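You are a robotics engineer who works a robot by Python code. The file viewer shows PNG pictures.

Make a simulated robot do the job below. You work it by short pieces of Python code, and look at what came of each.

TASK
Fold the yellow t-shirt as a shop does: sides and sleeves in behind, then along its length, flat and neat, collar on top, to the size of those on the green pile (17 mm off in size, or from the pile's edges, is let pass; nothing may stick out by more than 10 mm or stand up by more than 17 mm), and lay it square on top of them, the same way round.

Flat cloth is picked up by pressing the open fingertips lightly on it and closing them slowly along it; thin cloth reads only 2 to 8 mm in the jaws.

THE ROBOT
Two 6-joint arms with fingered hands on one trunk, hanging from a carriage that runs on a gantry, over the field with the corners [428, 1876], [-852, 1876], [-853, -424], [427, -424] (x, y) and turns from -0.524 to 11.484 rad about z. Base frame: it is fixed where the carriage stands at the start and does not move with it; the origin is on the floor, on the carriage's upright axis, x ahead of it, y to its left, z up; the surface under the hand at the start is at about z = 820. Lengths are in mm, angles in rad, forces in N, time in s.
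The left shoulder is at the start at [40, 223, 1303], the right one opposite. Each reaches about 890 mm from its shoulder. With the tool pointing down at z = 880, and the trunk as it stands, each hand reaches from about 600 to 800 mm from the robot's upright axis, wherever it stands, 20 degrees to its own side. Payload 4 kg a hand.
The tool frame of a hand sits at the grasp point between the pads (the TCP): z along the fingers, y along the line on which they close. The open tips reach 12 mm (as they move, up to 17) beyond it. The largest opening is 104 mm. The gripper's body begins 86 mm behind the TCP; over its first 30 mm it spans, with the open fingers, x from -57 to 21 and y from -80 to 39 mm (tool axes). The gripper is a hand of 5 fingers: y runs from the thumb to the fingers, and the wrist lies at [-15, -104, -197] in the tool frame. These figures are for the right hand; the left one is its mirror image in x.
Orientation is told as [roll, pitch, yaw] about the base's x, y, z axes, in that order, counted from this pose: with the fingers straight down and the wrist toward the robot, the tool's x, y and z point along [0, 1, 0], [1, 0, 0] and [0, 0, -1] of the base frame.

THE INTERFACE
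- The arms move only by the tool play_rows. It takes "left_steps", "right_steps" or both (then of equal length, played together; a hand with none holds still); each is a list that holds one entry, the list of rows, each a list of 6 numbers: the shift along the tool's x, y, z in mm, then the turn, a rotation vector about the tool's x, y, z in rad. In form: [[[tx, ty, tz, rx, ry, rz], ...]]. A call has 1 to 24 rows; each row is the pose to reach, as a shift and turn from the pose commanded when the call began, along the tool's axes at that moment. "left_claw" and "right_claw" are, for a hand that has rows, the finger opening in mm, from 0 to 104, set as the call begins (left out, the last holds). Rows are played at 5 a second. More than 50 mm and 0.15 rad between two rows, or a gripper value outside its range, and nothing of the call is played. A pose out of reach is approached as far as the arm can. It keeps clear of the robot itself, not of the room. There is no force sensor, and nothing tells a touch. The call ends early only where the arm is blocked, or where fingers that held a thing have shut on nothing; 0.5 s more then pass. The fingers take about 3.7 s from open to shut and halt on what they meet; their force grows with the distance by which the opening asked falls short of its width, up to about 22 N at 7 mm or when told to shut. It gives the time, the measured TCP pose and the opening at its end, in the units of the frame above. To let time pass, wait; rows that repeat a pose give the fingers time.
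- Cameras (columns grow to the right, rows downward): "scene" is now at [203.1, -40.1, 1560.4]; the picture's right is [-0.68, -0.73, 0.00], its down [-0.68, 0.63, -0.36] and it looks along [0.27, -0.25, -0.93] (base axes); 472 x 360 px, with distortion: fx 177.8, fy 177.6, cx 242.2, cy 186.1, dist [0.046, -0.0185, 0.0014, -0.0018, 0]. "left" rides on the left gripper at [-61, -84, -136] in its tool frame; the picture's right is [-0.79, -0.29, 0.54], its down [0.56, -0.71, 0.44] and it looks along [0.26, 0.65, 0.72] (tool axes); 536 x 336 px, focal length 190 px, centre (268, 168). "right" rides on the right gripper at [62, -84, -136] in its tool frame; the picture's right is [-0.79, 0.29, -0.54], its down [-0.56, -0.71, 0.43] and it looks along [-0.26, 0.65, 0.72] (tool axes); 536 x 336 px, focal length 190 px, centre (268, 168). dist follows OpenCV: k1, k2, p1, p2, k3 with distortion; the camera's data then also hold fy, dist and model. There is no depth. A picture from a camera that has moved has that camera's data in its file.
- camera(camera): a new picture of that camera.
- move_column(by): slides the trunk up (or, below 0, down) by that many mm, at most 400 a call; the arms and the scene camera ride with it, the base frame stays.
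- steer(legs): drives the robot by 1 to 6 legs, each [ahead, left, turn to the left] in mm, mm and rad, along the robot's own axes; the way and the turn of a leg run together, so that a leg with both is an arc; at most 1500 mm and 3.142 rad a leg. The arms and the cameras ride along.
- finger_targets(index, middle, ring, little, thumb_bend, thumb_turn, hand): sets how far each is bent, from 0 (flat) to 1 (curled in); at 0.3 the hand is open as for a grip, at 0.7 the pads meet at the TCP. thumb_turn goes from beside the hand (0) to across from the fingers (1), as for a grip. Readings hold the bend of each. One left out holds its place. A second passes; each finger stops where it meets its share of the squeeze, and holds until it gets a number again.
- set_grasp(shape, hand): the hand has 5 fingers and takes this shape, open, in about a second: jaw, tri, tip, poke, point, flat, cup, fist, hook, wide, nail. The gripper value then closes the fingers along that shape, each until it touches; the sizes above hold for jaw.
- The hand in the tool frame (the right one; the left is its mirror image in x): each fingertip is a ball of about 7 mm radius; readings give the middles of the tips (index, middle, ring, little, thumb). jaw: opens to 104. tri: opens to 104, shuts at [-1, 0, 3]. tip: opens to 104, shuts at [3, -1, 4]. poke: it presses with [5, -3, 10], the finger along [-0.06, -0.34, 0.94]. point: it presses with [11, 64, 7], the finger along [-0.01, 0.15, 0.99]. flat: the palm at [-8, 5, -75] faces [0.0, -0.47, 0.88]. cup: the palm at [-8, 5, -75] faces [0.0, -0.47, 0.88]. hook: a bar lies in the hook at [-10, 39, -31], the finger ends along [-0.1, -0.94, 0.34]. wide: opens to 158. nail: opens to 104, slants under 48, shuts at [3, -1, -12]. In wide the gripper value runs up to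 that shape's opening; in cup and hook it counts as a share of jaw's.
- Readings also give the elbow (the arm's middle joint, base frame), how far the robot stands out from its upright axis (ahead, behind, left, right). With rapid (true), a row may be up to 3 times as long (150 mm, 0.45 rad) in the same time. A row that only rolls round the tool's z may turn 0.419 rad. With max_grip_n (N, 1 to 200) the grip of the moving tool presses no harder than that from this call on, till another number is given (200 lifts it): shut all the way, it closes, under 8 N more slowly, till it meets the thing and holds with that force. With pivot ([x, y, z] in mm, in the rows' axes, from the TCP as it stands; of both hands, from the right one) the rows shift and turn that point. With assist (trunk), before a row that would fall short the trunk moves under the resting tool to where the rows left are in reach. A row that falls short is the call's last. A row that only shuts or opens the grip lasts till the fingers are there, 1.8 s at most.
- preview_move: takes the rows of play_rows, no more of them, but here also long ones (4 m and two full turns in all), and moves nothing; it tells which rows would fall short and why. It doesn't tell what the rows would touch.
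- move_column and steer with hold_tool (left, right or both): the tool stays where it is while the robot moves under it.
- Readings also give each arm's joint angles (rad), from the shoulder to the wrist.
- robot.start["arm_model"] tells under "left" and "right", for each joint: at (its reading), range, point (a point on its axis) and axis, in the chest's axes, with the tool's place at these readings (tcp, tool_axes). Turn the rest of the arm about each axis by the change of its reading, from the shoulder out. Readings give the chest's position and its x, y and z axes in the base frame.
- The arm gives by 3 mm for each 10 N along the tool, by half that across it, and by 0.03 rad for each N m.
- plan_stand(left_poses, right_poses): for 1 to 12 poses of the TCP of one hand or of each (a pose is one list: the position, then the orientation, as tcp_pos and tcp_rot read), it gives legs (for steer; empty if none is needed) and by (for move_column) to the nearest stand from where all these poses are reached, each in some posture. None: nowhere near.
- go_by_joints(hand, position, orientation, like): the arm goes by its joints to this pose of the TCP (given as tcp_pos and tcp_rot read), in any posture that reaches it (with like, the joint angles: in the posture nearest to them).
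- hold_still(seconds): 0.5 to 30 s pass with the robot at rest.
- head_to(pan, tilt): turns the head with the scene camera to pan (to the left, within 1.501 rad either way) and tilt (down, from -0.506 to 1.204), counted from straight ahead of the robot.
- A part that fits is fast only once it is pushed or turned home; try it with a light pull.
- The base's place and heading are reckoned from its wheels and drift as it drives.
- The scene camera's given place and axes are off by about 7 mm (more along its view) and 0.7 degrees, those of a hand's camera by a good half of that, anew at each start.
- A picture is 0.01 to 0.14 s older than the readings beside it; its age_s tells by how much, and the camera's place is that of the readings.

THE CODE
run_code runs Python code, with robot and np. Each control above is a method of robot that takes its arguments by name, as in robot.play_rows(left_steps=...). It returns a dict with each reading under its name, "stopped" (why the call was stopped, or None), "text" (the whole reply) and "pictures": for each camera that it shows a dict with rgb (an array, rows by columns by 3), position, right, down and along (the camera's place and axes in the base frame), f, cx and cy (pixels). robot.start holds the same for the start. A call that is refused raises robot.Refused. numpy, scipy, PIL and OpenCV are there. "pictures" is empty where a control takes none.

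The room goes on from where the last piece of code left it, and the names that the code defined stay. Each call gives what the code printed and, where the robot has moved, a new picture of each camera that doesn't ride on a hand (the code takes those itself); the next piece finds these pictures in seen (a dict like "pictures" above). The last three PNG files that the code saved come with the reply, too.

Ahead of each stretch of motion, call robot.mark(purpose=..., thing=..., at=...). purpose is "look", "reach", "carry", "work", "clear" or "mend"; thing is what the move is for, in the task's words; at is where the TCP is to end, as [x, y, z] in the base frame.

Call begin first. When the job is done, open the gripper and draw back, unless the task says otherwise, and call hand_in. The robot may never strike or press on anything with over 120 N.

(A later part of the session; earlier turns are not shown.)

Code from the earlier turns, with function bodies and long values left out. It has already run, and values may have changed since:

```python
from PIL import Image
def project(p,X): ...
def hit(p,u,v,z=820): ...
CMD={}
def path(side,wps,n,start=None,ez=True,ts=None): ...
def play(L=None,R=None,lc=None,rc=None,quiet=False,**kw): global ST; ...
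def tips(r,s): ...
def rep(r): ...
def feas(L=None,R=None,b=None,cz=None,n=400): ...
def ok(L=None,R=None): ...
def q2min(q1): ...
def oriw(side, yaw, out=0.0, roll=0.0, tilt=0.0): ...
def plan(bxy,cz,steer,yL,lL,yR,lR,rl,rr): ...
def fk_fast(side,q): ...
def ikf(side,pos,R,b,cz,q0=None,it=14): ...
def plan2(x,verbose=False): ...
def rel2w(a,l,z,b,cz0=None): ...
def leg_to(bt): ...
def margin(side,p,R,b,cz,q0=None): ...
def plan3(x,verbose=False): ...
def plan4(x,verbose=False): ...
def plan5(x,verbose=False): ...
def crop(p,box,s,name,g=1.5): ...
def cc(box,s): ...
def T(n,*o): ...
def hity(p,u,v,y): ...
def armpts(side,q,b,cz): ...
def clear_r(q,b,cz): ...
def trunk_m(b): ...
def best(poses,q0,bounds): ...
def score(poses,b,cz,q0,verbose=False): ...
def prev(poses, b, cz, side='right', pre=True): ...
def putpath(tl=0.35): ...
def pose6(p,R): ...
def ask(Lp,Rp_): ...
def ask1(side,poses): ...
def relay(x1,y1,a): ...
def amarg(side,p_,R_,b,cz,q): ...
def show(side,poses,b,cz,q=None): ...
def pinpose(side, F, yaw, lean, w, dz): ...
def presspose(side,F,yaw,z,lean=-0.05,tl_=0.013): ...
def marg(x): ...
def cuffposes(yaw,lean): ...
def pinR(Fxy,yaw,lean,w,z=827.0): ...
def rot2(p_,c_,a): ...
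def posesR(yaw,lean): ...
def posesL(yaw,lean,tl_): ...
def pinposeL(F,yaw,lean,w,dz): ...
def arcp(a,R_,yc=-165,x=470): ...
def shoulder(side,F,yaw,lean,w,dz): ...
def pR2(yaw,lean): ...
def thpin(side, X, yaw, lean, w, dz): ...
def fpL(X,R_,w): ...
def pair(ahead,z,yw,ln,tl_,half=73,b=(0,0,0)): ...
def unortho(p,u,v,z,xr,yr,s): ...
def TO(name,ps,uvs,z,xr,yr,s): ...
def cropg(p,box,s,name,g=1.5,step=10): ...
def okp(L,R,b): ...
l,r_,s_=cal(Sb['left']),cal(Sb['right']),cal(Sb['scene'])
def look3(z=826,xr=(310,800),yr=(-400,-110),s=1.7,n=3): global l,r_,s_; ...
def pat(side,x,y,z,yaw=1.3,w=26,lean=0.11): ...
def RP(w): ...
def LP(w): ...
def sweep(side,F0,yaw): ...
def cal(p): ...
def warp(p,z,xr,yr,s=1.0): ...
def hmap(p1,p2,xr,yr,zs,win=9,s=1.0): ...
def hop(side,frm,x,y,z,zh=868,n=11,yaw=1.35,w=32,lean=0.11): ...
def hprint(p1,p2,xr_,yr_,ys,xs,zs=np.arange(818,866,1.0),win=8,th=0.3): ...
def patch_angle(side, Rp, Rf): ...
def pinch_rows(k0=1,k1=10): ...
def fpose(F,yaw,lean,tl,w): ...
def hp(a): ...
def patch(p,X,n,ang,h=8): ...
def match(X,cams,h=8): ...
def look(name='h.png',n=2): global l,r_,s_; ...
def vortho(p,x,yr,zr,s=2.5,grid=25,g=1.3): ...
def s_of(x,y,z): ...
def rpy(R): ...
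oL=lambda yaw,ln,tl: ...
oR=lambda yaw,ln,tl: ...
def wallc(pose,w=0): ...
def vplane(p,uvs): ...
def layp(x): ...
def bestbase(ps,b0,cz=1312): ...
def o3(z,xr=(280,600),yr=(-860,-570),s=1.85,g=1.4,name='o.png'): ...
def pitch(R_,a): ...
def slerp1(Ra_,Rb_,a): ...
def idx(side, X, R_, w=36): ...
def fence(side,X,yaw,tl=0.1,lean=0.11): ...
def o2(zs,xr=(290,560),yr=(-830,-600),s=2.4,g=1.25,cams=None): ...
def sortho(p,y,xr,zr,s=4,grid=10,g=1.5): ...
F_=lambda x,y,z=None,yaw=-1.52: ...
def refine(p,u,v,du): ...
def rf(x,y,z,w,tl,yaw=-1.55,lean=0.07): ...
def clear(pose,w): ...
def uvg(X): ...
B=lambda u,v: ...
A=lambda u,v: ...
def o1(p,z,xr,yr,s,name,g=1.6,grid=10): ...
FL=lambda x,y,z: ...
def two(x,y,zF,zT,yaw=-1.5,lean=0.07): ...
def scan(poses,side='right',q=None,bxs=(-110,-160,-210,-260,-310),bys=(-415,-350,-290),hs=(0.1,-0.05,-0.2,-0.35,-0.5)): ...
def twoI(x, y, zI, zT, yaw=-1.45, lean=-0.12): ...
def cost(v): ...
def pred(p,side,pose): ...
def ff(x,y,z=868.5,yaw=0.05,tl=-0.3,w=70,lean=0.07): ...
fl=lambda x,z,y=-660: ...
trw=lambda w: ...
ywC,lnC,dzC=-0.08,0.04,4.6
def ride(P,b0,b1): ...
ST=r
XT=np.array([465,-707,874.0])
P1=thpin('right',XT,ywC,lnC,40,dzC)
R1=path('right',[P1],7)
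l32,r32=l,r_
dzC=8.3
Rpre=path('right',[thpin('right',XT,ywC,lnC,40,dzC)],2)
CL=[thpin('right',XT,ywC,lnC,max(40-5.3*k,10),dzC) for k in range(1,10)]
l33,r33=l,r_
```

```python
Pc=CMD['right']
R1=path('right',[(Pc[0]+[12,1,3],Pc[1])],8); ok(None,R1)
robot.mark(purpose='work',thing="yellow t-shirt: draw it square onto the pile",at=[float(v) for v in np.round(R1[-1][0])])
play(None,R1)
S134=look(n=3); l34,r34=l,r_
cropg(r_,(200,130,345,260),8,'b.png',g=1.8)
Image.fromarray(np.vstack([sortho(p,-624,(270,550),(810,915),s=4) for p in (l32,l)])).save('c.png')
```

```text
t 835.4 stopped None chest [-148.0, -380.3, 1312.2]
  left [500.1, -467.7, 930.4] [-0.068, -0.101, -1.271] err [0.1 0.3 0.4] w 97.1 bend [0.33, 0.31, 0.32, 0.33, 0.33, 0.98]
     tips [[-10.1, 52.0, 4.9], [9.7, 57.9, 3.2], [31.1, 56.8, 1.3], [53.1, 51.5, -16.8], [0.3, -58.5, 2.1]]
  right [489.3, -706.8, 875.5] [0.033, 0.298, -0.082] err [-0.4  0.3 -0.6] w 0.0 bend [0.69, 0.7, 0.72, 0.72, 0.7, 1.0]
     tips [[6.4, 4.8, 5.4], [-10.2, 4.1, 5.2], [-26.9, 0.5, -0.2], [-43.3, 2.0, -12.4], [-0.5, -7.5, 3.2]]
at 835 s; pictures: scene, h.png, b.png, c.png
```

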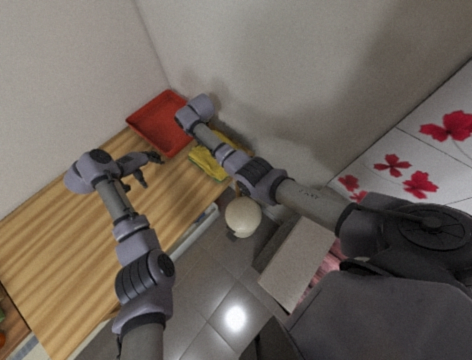

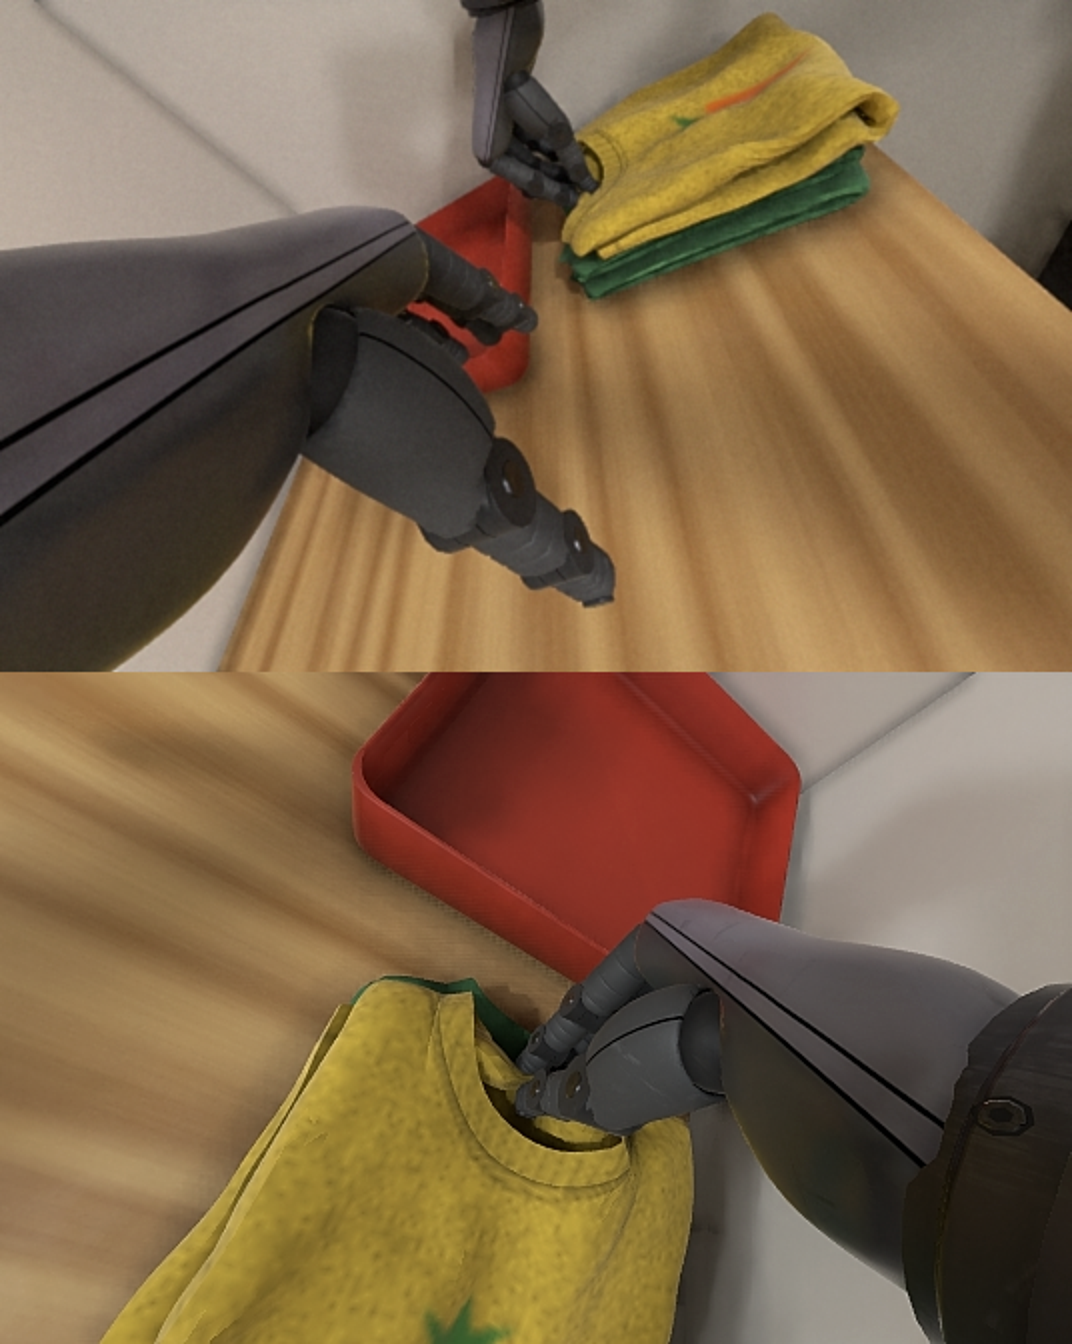

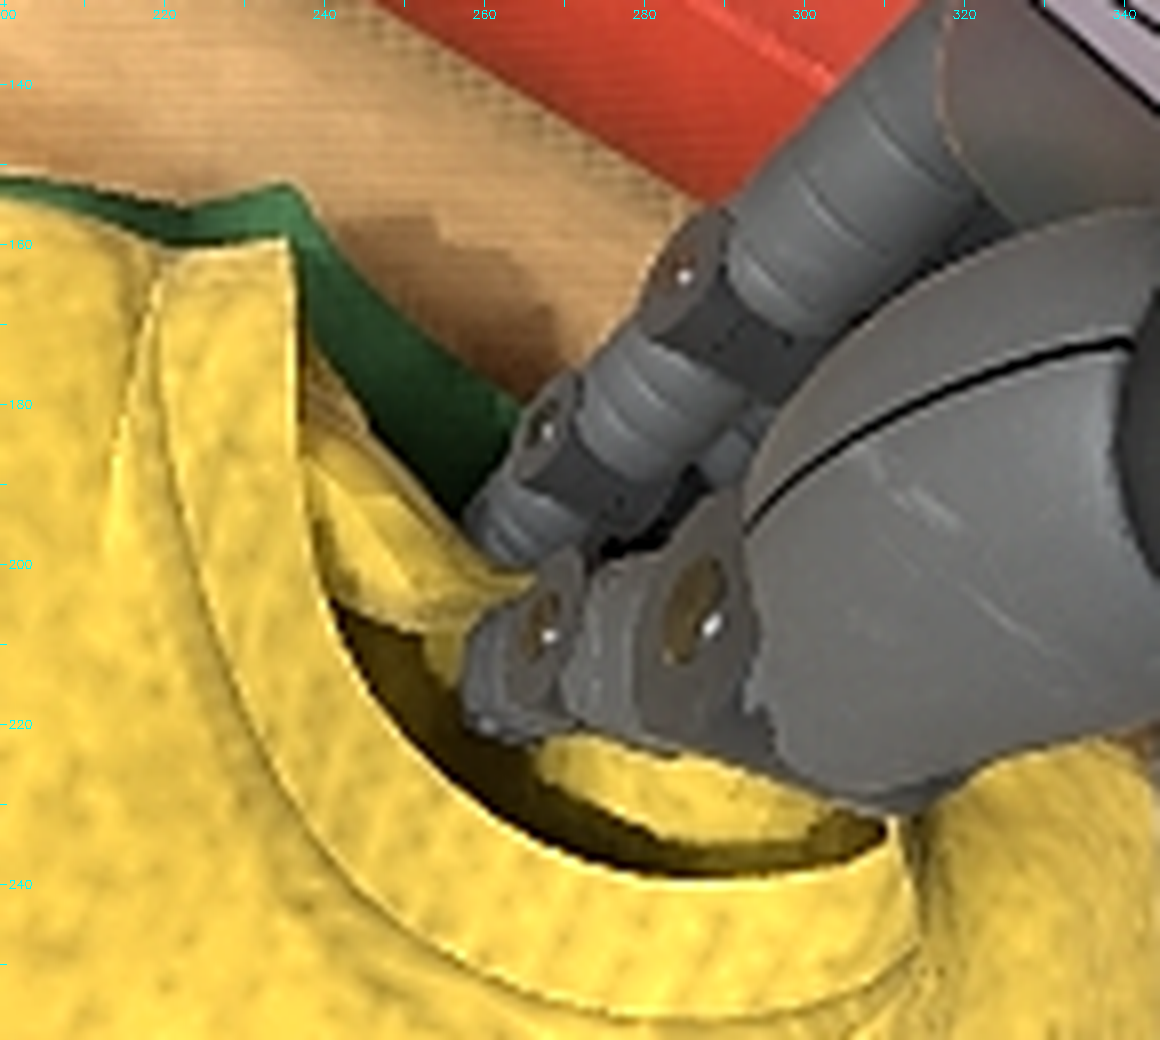

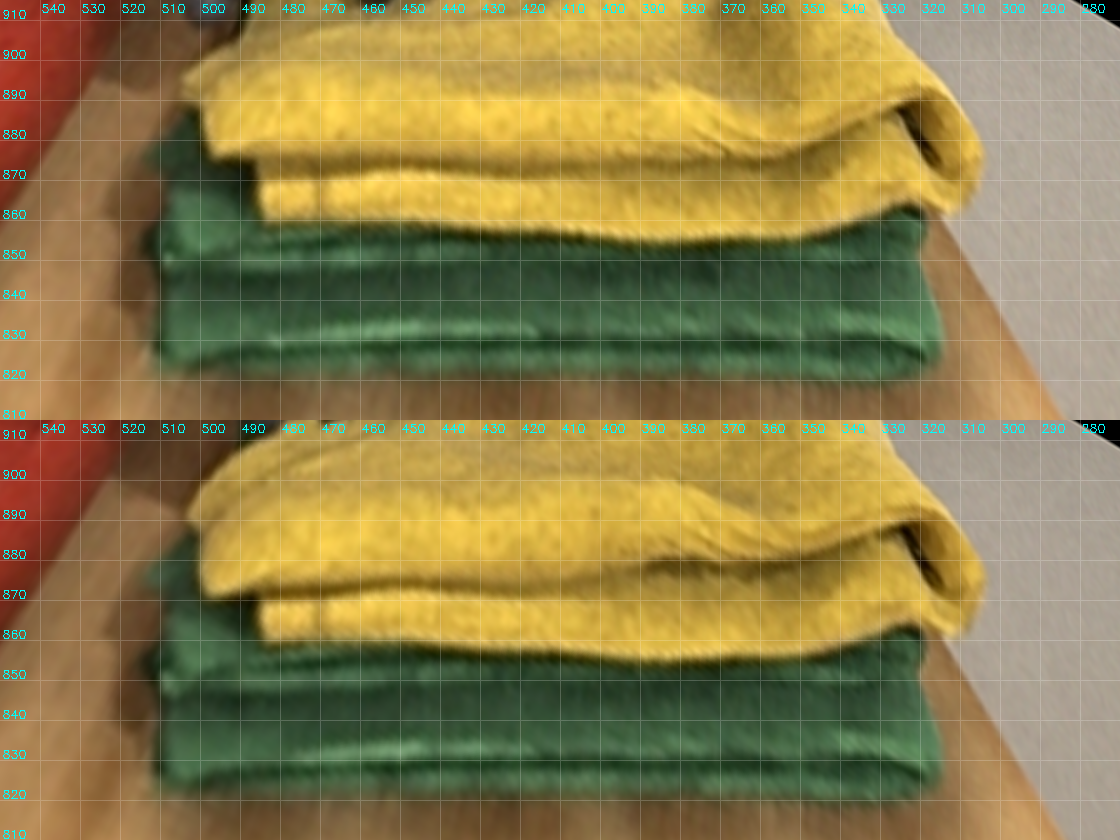

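```python
Pc1=CMD['right']
R1=path('right',[(np.array([462,-707,912.]),Pc1[1])],9)
Lv4=(np.array([565,-478,925.]),oL(-1.6,0.07,0.05))
print(np.round(project(pred(l,'left',Lv4),np.array([[487,-622,862],[487,-710,862],[487,-790,862],[300,-628,877.]]))).tolist(), np.round(pred(l,'left',Lv4)['position']))
print(feas(path('left',[Lv4],9),R1)[:300])
for P in [(np.array([560,-478,925.]),oL(-1.3,0.07,0.05)),(np.array([580,-490,930.]),oL(-1.4,0.07,0.05)),(np.array([590,-480,935.]),oL(-1.5,0.07,0.1))]:
    q=pred(l,'left',P); print(np.round(project(q,np.array([[487,-622,862],[487,-710,862],[487,-790,862],[300,-628,877.]]))).tolist(), np.round(q['position']),feas(path('left',[P],9),R1)[:160])
```

```text
[[303.0, 116.0], [283.0, 93.0], [269.0, 78.0], [422.0, 17.0]] [ 520. -393. 1048.]
left hand would fall short: row 4, 5, 6, 7, 8, 9 (row 4: the arm is stretched; short by 7.0 mm and 0.035 rad; no clear posture reaches the last pose from here; with assist the robot looks for a place from which the rows are in reach)
[[334.0, 111.0], [320.0, 77.0], [311.0, 56.0], [526.0, 8.0]] [ 492. -410. 1048.] left hand would fall short: row 5, 6, 7, 8, 9 (row 5: the arm is stretched; short by 4.0 mm and 0.0 rad; no clear posture reaches the last pose from here; it do
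[[340.0, 113.0], [320.0, 82.0], [308.0, 62.0], [517.0, 6.0]] [ 519. -416. 1053.] left hand would fall short: row 4, 5, 6, 7, 8, 9 (row 4: the arm is stretched; short by 8.0 mm and 0.017 rad; no clear posture reaches the last pose from here; 
[[335.0, 114.0], [313.0, 89.0], [300.0, 74.0], [478.0, 13.0]] [ 536. -394. 1054.] left hand would fall short: row 4, 5, 6, 7, 8, 9 (row 4: the arm is stretched; short by 12.0 mm and 0.035 rad; no clear posture reaches the last pose from here;
at 835 s; pictures: scene
```

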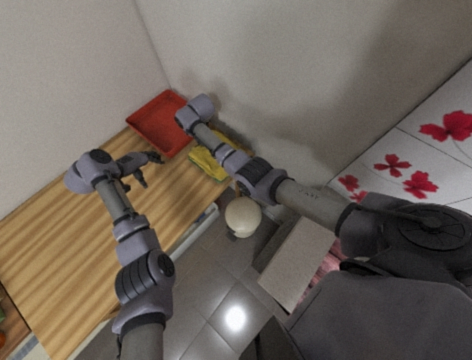

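```python
R1=path('right',[(np.array([478,-707,895.]),Pc1[1]),(np.array([455,-707,912.]),Pc1[1])],11)
ok(None,R1)
robot.mark(purpose='mend',thing="yellow t-shirt's collar: lift it off the hem",at=[455.0,-707.0,912.0])
play(None,R1)
S135=look(n=4); l35,r35=l,r_
cropg(r_,(170,120,345,280),7,'b.png',g=1.8)
cropg(l,(250,10,460,160),6,'a.png',g=1.4)
```

```text
t 837.9 stopped None chest [-148.0, -380.3, 1312.2]
  left [500.1, -467.7, 930.4] [-0.068, -0.101, -1.271] err [0.1 0.3 0.4] w 97.1 bend [0.33, 0.31, 0.32, 0.33, 0.33, 0.98]
     tips [[-10.1, 52.0, 4.9], [9.7, 57.9, 3.2], [31.1, 56.8, 1.3], [53.1, 51.5, -16.8], [0.3, -58.5, 2.1]]
  right [454.3, -706.6, 912.4] [0.04, 0.302, -0.079] err [-0.7  0.4  0.4] w 0.0 bend [0.68, 0.7, 0.72, 0.72, 0.7, 1.0]
     tips [[6.4, 4.8, 5.4], [-10.2, 4.1, 5.2], [-26.9, 0.5, -0.2], [-43.3, 2.0, -12.4], [-0.5, -7.5, 3.2]]
at 838 s; pictures: scene, h.png, b.png, a.png
```

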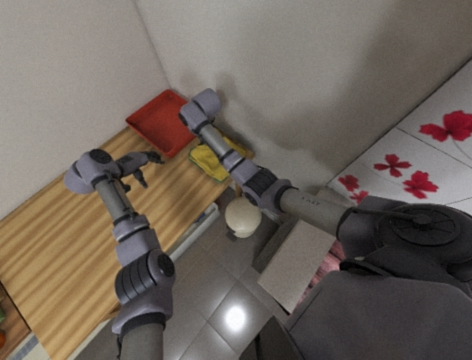

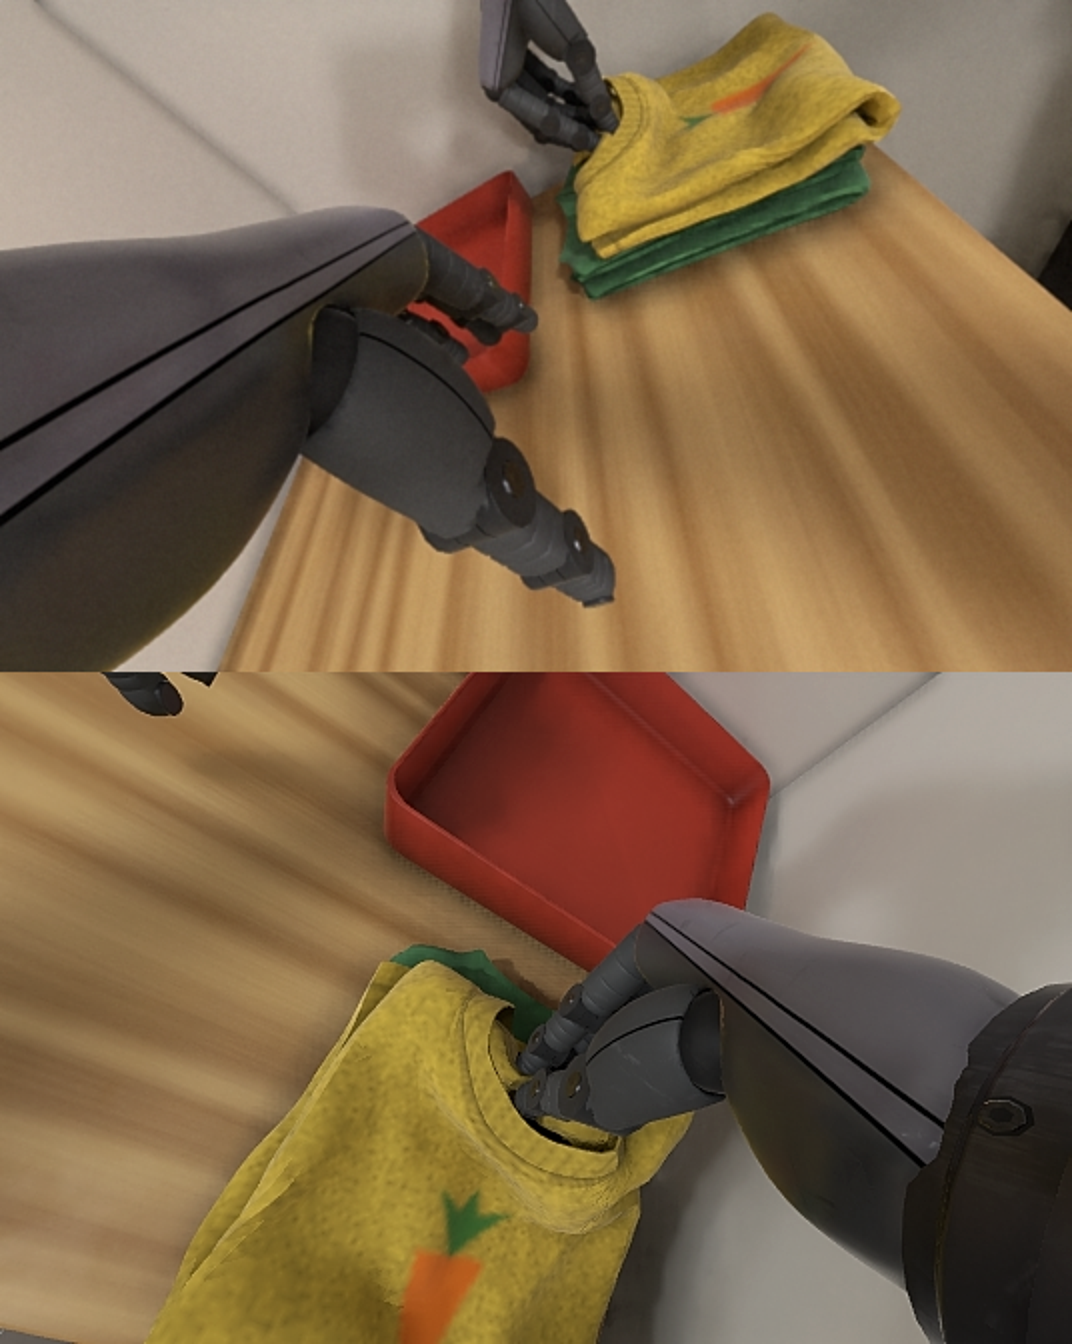

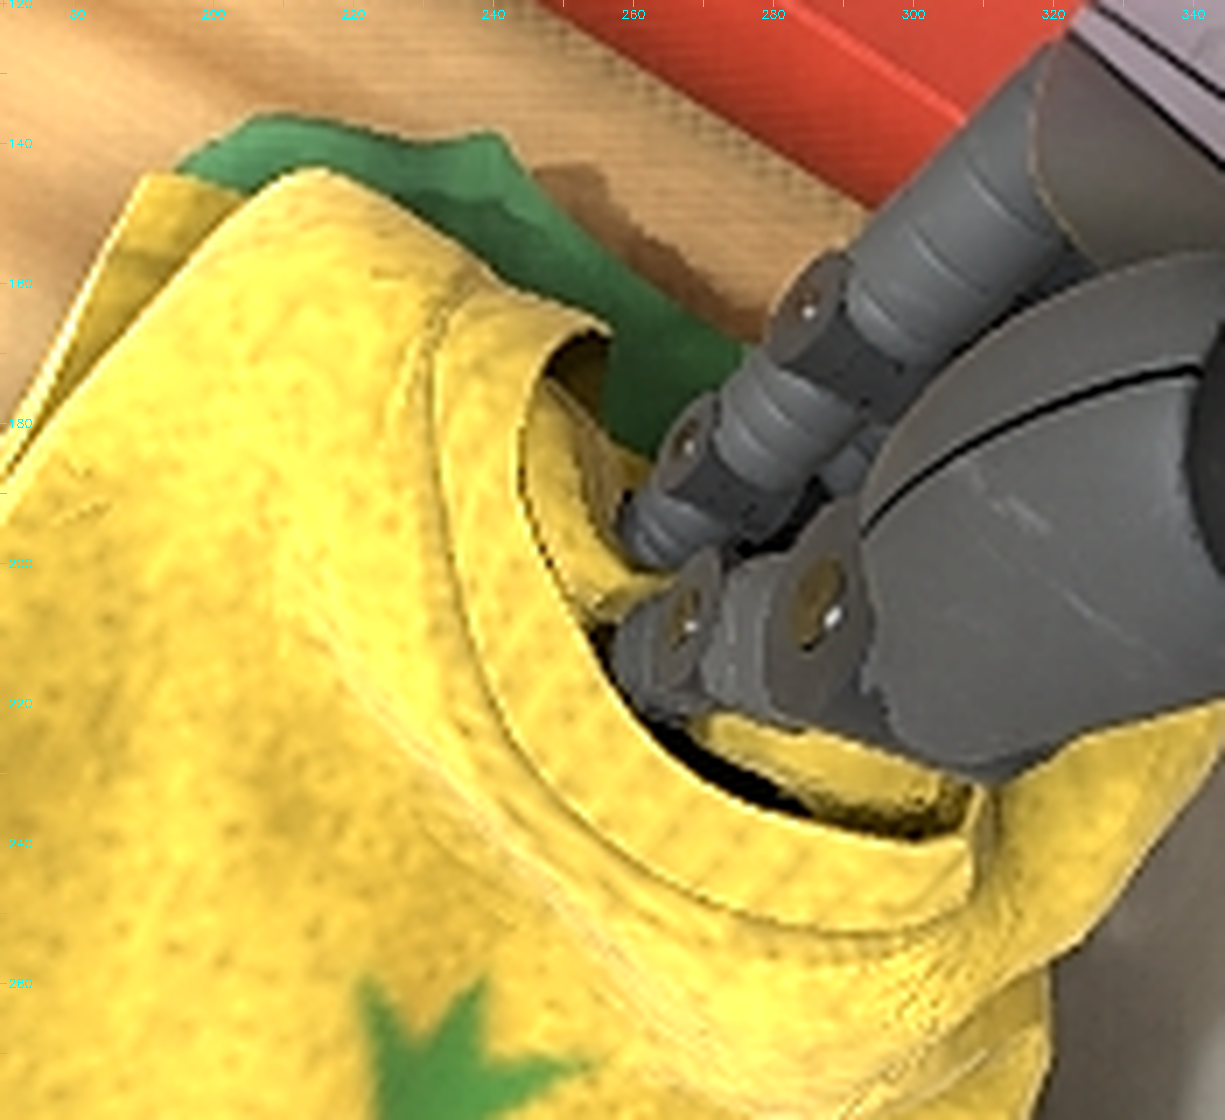

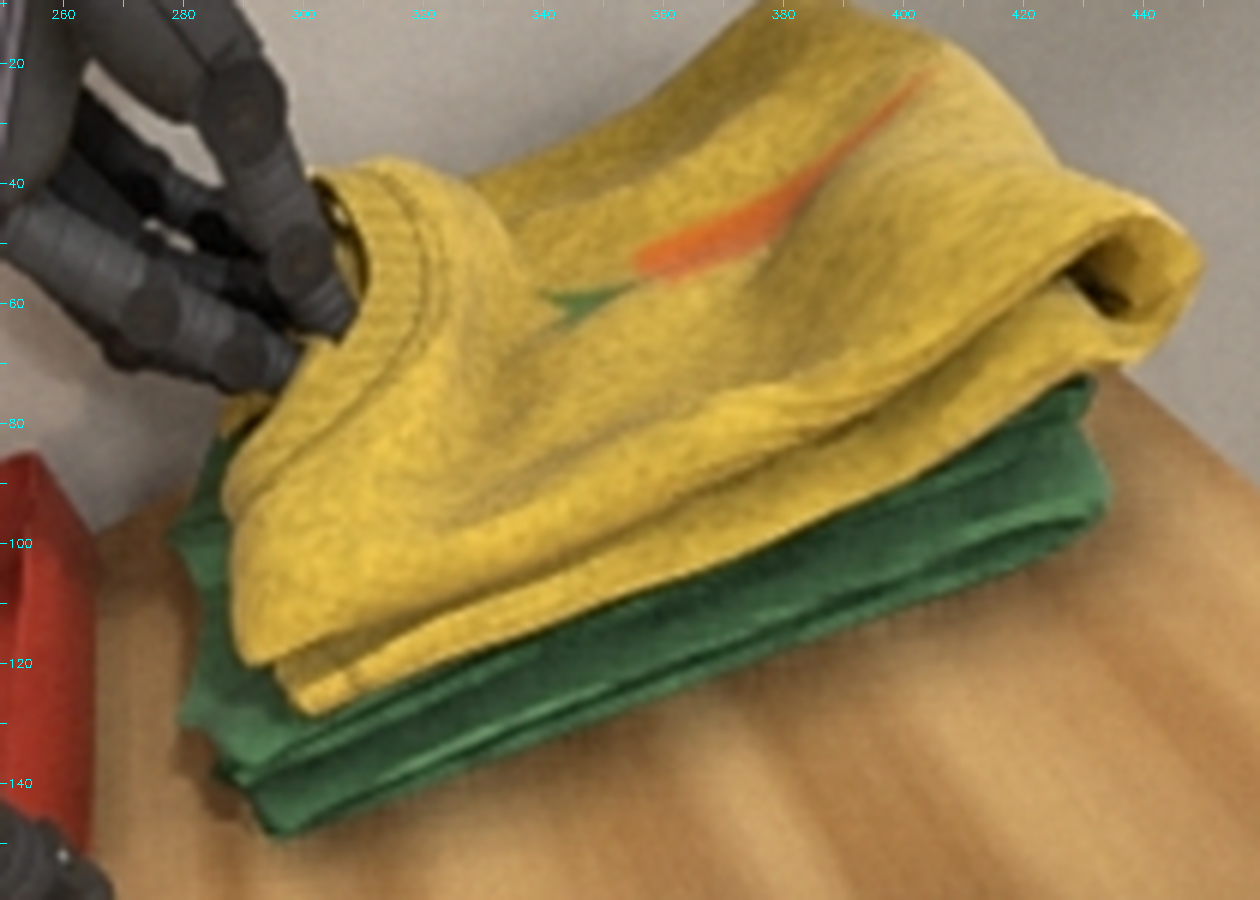

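```python
for n,(u,v) in dict(hemC1=(258,184),hemC2=(262,185.5),hemL=(190,144),hemL2=(203,147),greenEdge=(268,164),greenTip=(240,138.5)).items(): print(n,[np.round(hit(r_,u,v,z)[:2]).tolist() for z in (858,862,868)])
o1(r_,862,(420,540),(-760,-600),6,'a.png',g=2.0);
o1(r33,862,(420,540),(-760,-600),6,'b.png',g=2.0);
```

```text
hemC1 [[482.0, -706.0], [481.0, -705.0], [479.0, -703.0]]
hemC2 [[483.0, -711.0], [482.0, -710.0], [480.0, -708.0]]
hemL [[486.0, -617.0], [485.0, -618.0], [483.0, -618.0]]
hemL2 [[490.0, -630.0], [489.0, -630.0], [487.0, -631.0]]
greenEdge [[512.0, -708.0], [510.0, -706.0], [508.0, -705.0]]
greenTip [[523.0, -662.0], [521.0, -661.0], [518.0, -661.0]]
at 838 s; pictures: a.png, _t.png, b.png
```

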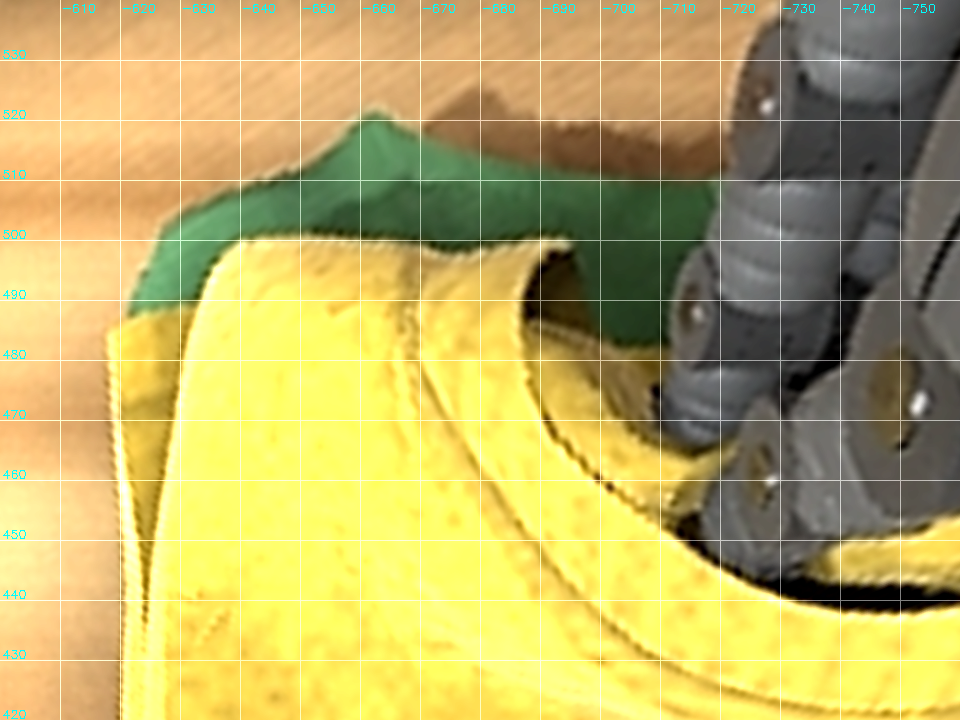

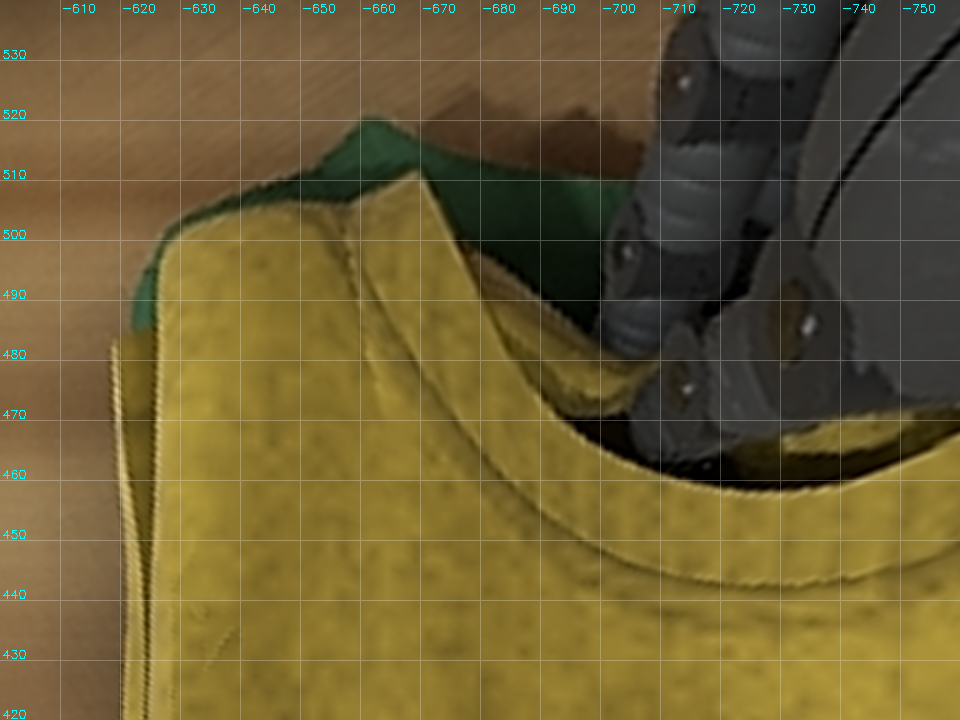

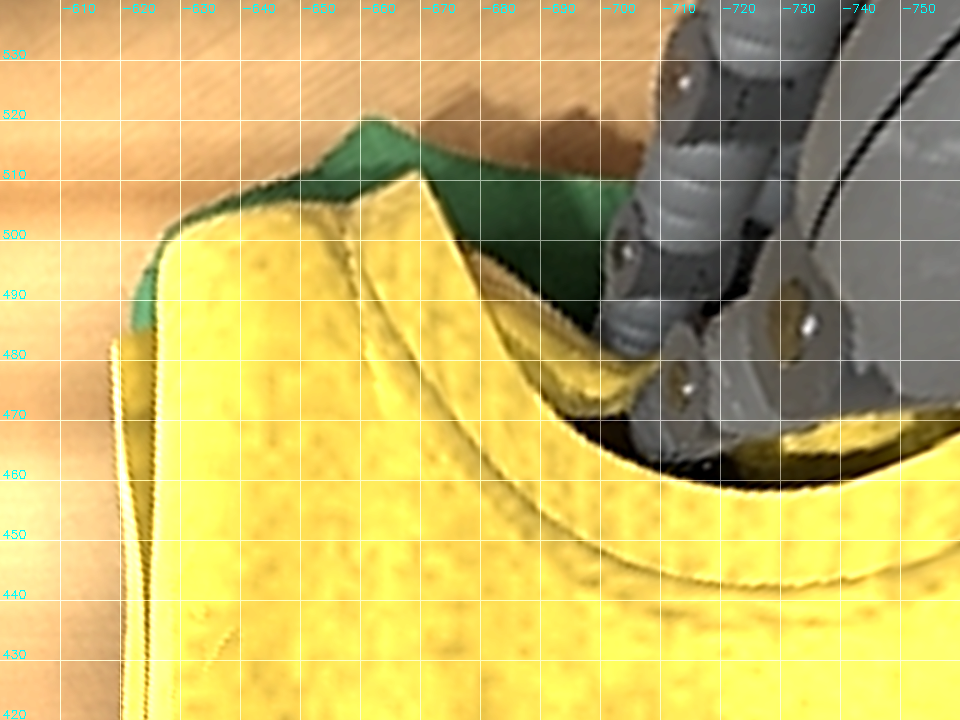

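```python
XT2=np.array([448,-707,874.5]); lnC=-0.06
Pd=thpin('right',XT2+[0,0,3],ywC,lnC,2,5.0)
R1=path('right',[Pd],8)
OP=[thpin('right',XT2+[0,0,3*(1-k/9)],ywC,lnC,min(max(5.3*(k-0.5),2),42),max(5-0.6*k,1.5)) for k in range(1,11)]
ok(None,R1+OP)
robot.mark(purpose='mend',thing="yellow t-shirt's hem and collar: pinch both",at=[float(v) for v in np.round(OP[-1][0])])
play(None,R1,quiet=True); print(np.round(tips(ST,'right'),1))
play(None,OP,rc=42); print(np.round(tips(ST,'right'),1))
S136=look(n=4); l36,r36=l,r_
cropg(l,(250,30,400,160),8,'a.png',g=1.4)
o1(r_,864,(420,540),(-780,-600),6,'b.png',g=1.9);
```

```text
[[ 461.  -701.3  872.5]
 [ 458.7 -717.7  874.2]
 [ 456.2 -733.9  880.9]
 [ 459.6 -749.9  893.3]
 [ 449.2 -707.2  878.1]]
t 842.7 stopped None chest [-147.8, -380.3, 1312.2]
  left [500.3, -467.7, 930.5] [-0.068, -0.101, -1.271] err [0.3 0.3 0.5] w 97.1 bend [0.33, 0.31, 0.32, 0.33, 0.33, 0.98]
     tips [[-10.1, 52.0, 4.9], [9.7, 57.9, 3.2], [31.1, 56.8, 1.3], [53.1, 51.5, -16.8], [0.3, -58.5, 2.1]]
  right [476.2, -708.2, 877.4] [-0.061, 0.009, -0.077] err [-0.2  0.9  0.6] w 21.8 bend [0.6, 0.62, 0.64, 0.64, 0.63, 1.0]
     tips [[7.2, 19.6, 4.7], [-10.0, 18.1, 4.3], [-26.4, 15.2, 1.4], [-45.8, 15.3, -12.1], [0.3, -14.3, 2.5]]
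[[ 496.2 -702.8  872.1]
 [ 493.4 -719.8  873.6]
 [ 489.3 -735.7  877.5]
 [ 488.1 -754.2  892.1]
 [ 461.9 -707.   875. ]]
at 843 s; pictures: scene, a.png, _t.png, b.png
```

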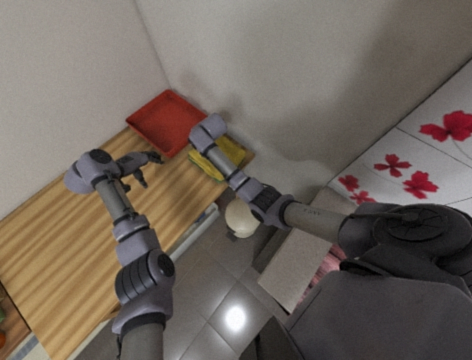

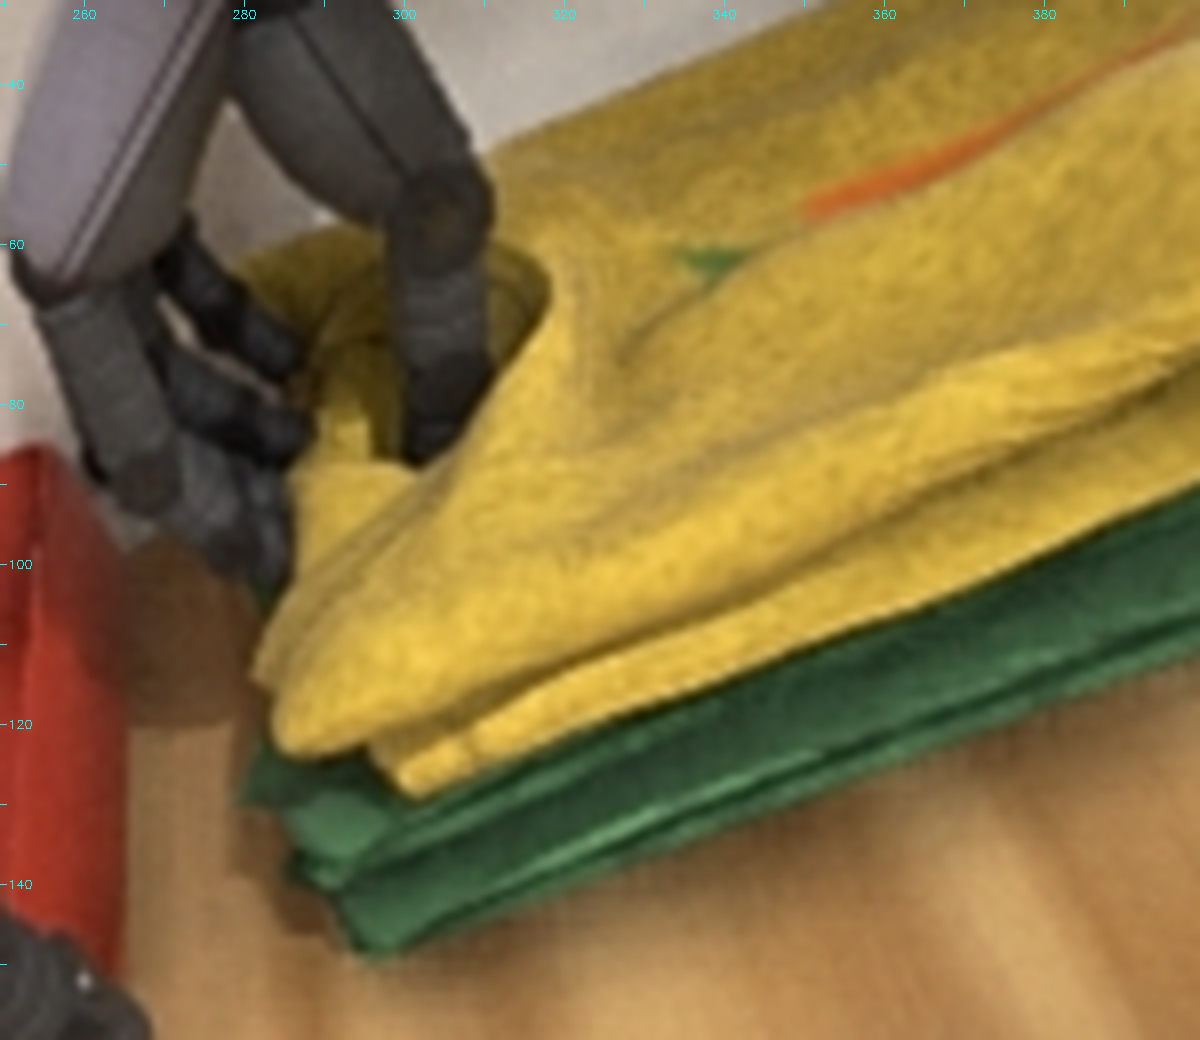

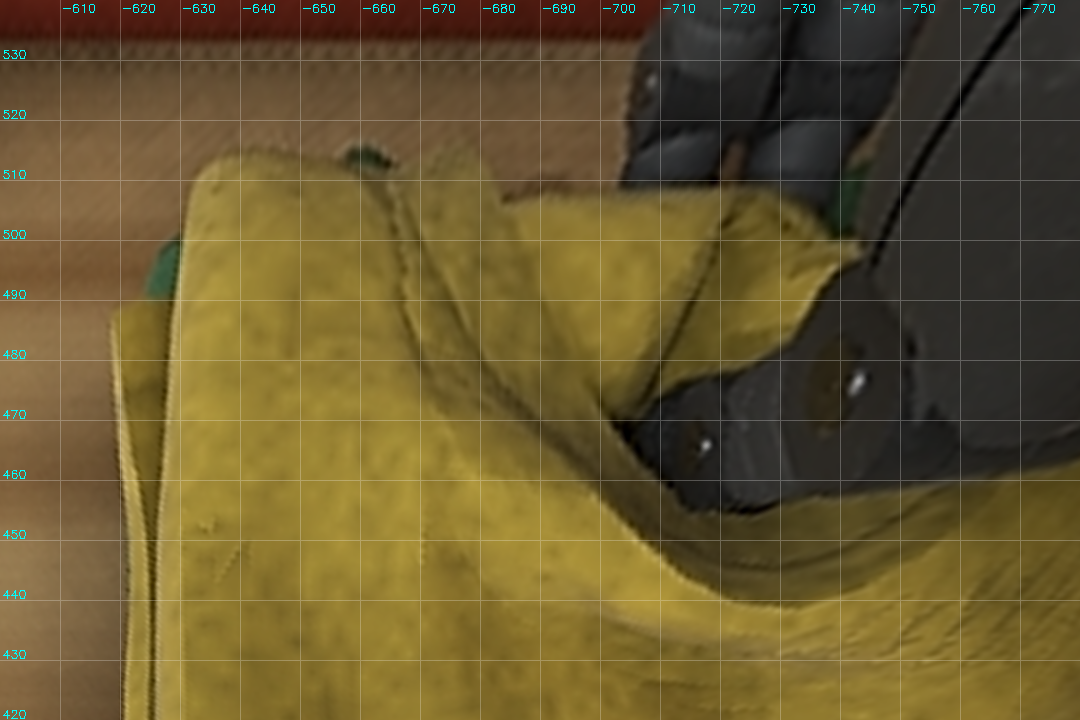

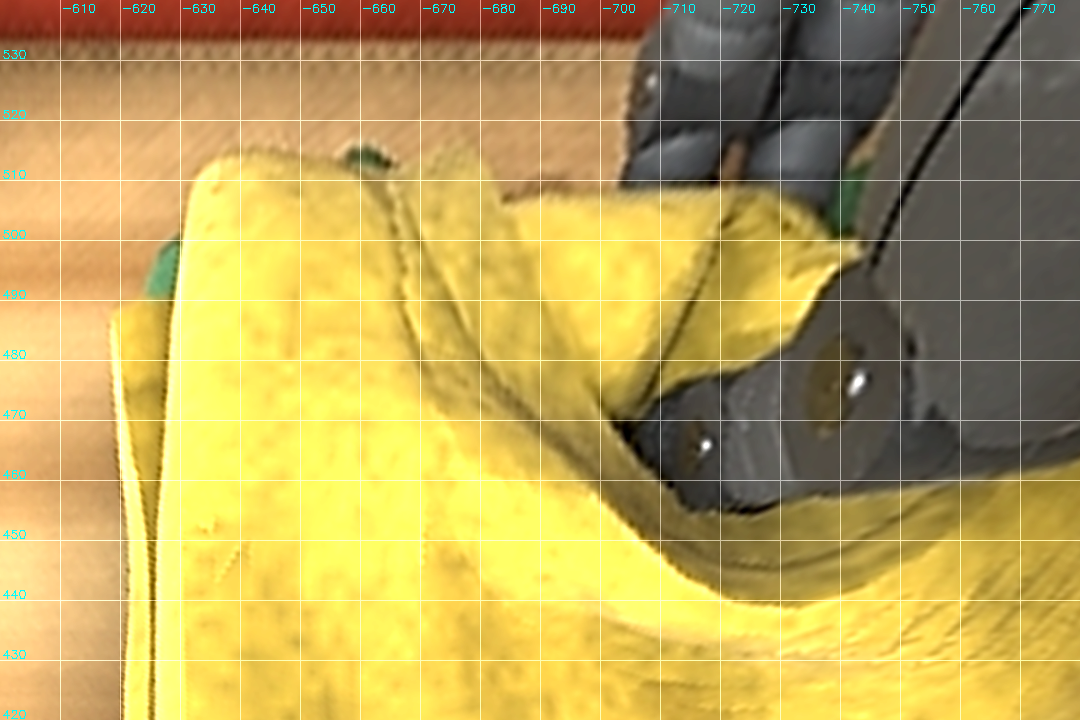

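```python
r=robot.camera(camera='right'); ST_=r; 
print({k:r[k] for k in ('t','right_width','right_fingertips','right_tcp_pos','right_bend')})
print(np.round(tips(r,'right'),1))
S136=look(n=4); l36,r36=l,r_
Image.fromarray(np.vstack([sortho(p,-624,(270,550),(810,915),s=4) for p in (l32,l)])).save('c.png')
```

```text
Traceback (most recent call last):
  File "code439", line 2, in <module>
    print({k:r[k] for k in ('t','right_width','right_fingertips','right_tcp_pos','right_bend')})
             ~^^^
KeyError: 't'
at 843 s; pictures: none, as the robot has not moved
```

```python
r=robot.hold_still(seconds=0.5); ST=r; rep(r); print(np.round(tips(ST,'right'),1))
S136=look(n=4); l36,r36=l,r_
Image.fromarray(np.vstack([sortho(p,-624,(270,550),(810,915),s=4) for p in (l32,l)])).save('c.png')
cropg(r_,(190,130,345,270),8,'b.png',g=1.7)
```

```text
t 843.3 stopped None chest [-147.8, -380.4, 1312.2]
  left [500.4, -467.7, 930.5] [-0.068, -0.101, -1.271] err [0.4 0.3 0.5] w 97.1 bend [0.33, 0.31, 0.32, 0.33, 0.33, 0.98]
     tips [[-10.1, 52.0, 4.9], [9.7, 57.9, 3.2], [31.1, 56.8, 1.3], [53.1, 51.5, -16.8], [0.3, -58.5, 2.1]]
  right [476.1, -708.2, 877.3] [-0.061, 0.01, -0.077] err [-0.3  0.9  0.5] w 21.1 bend [0.6, 0.62, 0.65, 0.65, 0.63, 1.0]
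     tips [[7.2, 19.6, 4.7], [-11.0, 16.9, 3.7], [-26.7, 14.0, 1.3], [-46.4, 13.9, -11.8], [0.3, -14.3, 2.5]]
[[ 496.1 -702.8  872. ]
 [ 492.1 -720.7  874.1]
 [ 488.  -735.9  877.5]
 [ 486.6 -754.7  891.8]
 [ 461.8 -707.   874.9]]
at 843 s; pictures: scene, h.png, c.png, b.png
```

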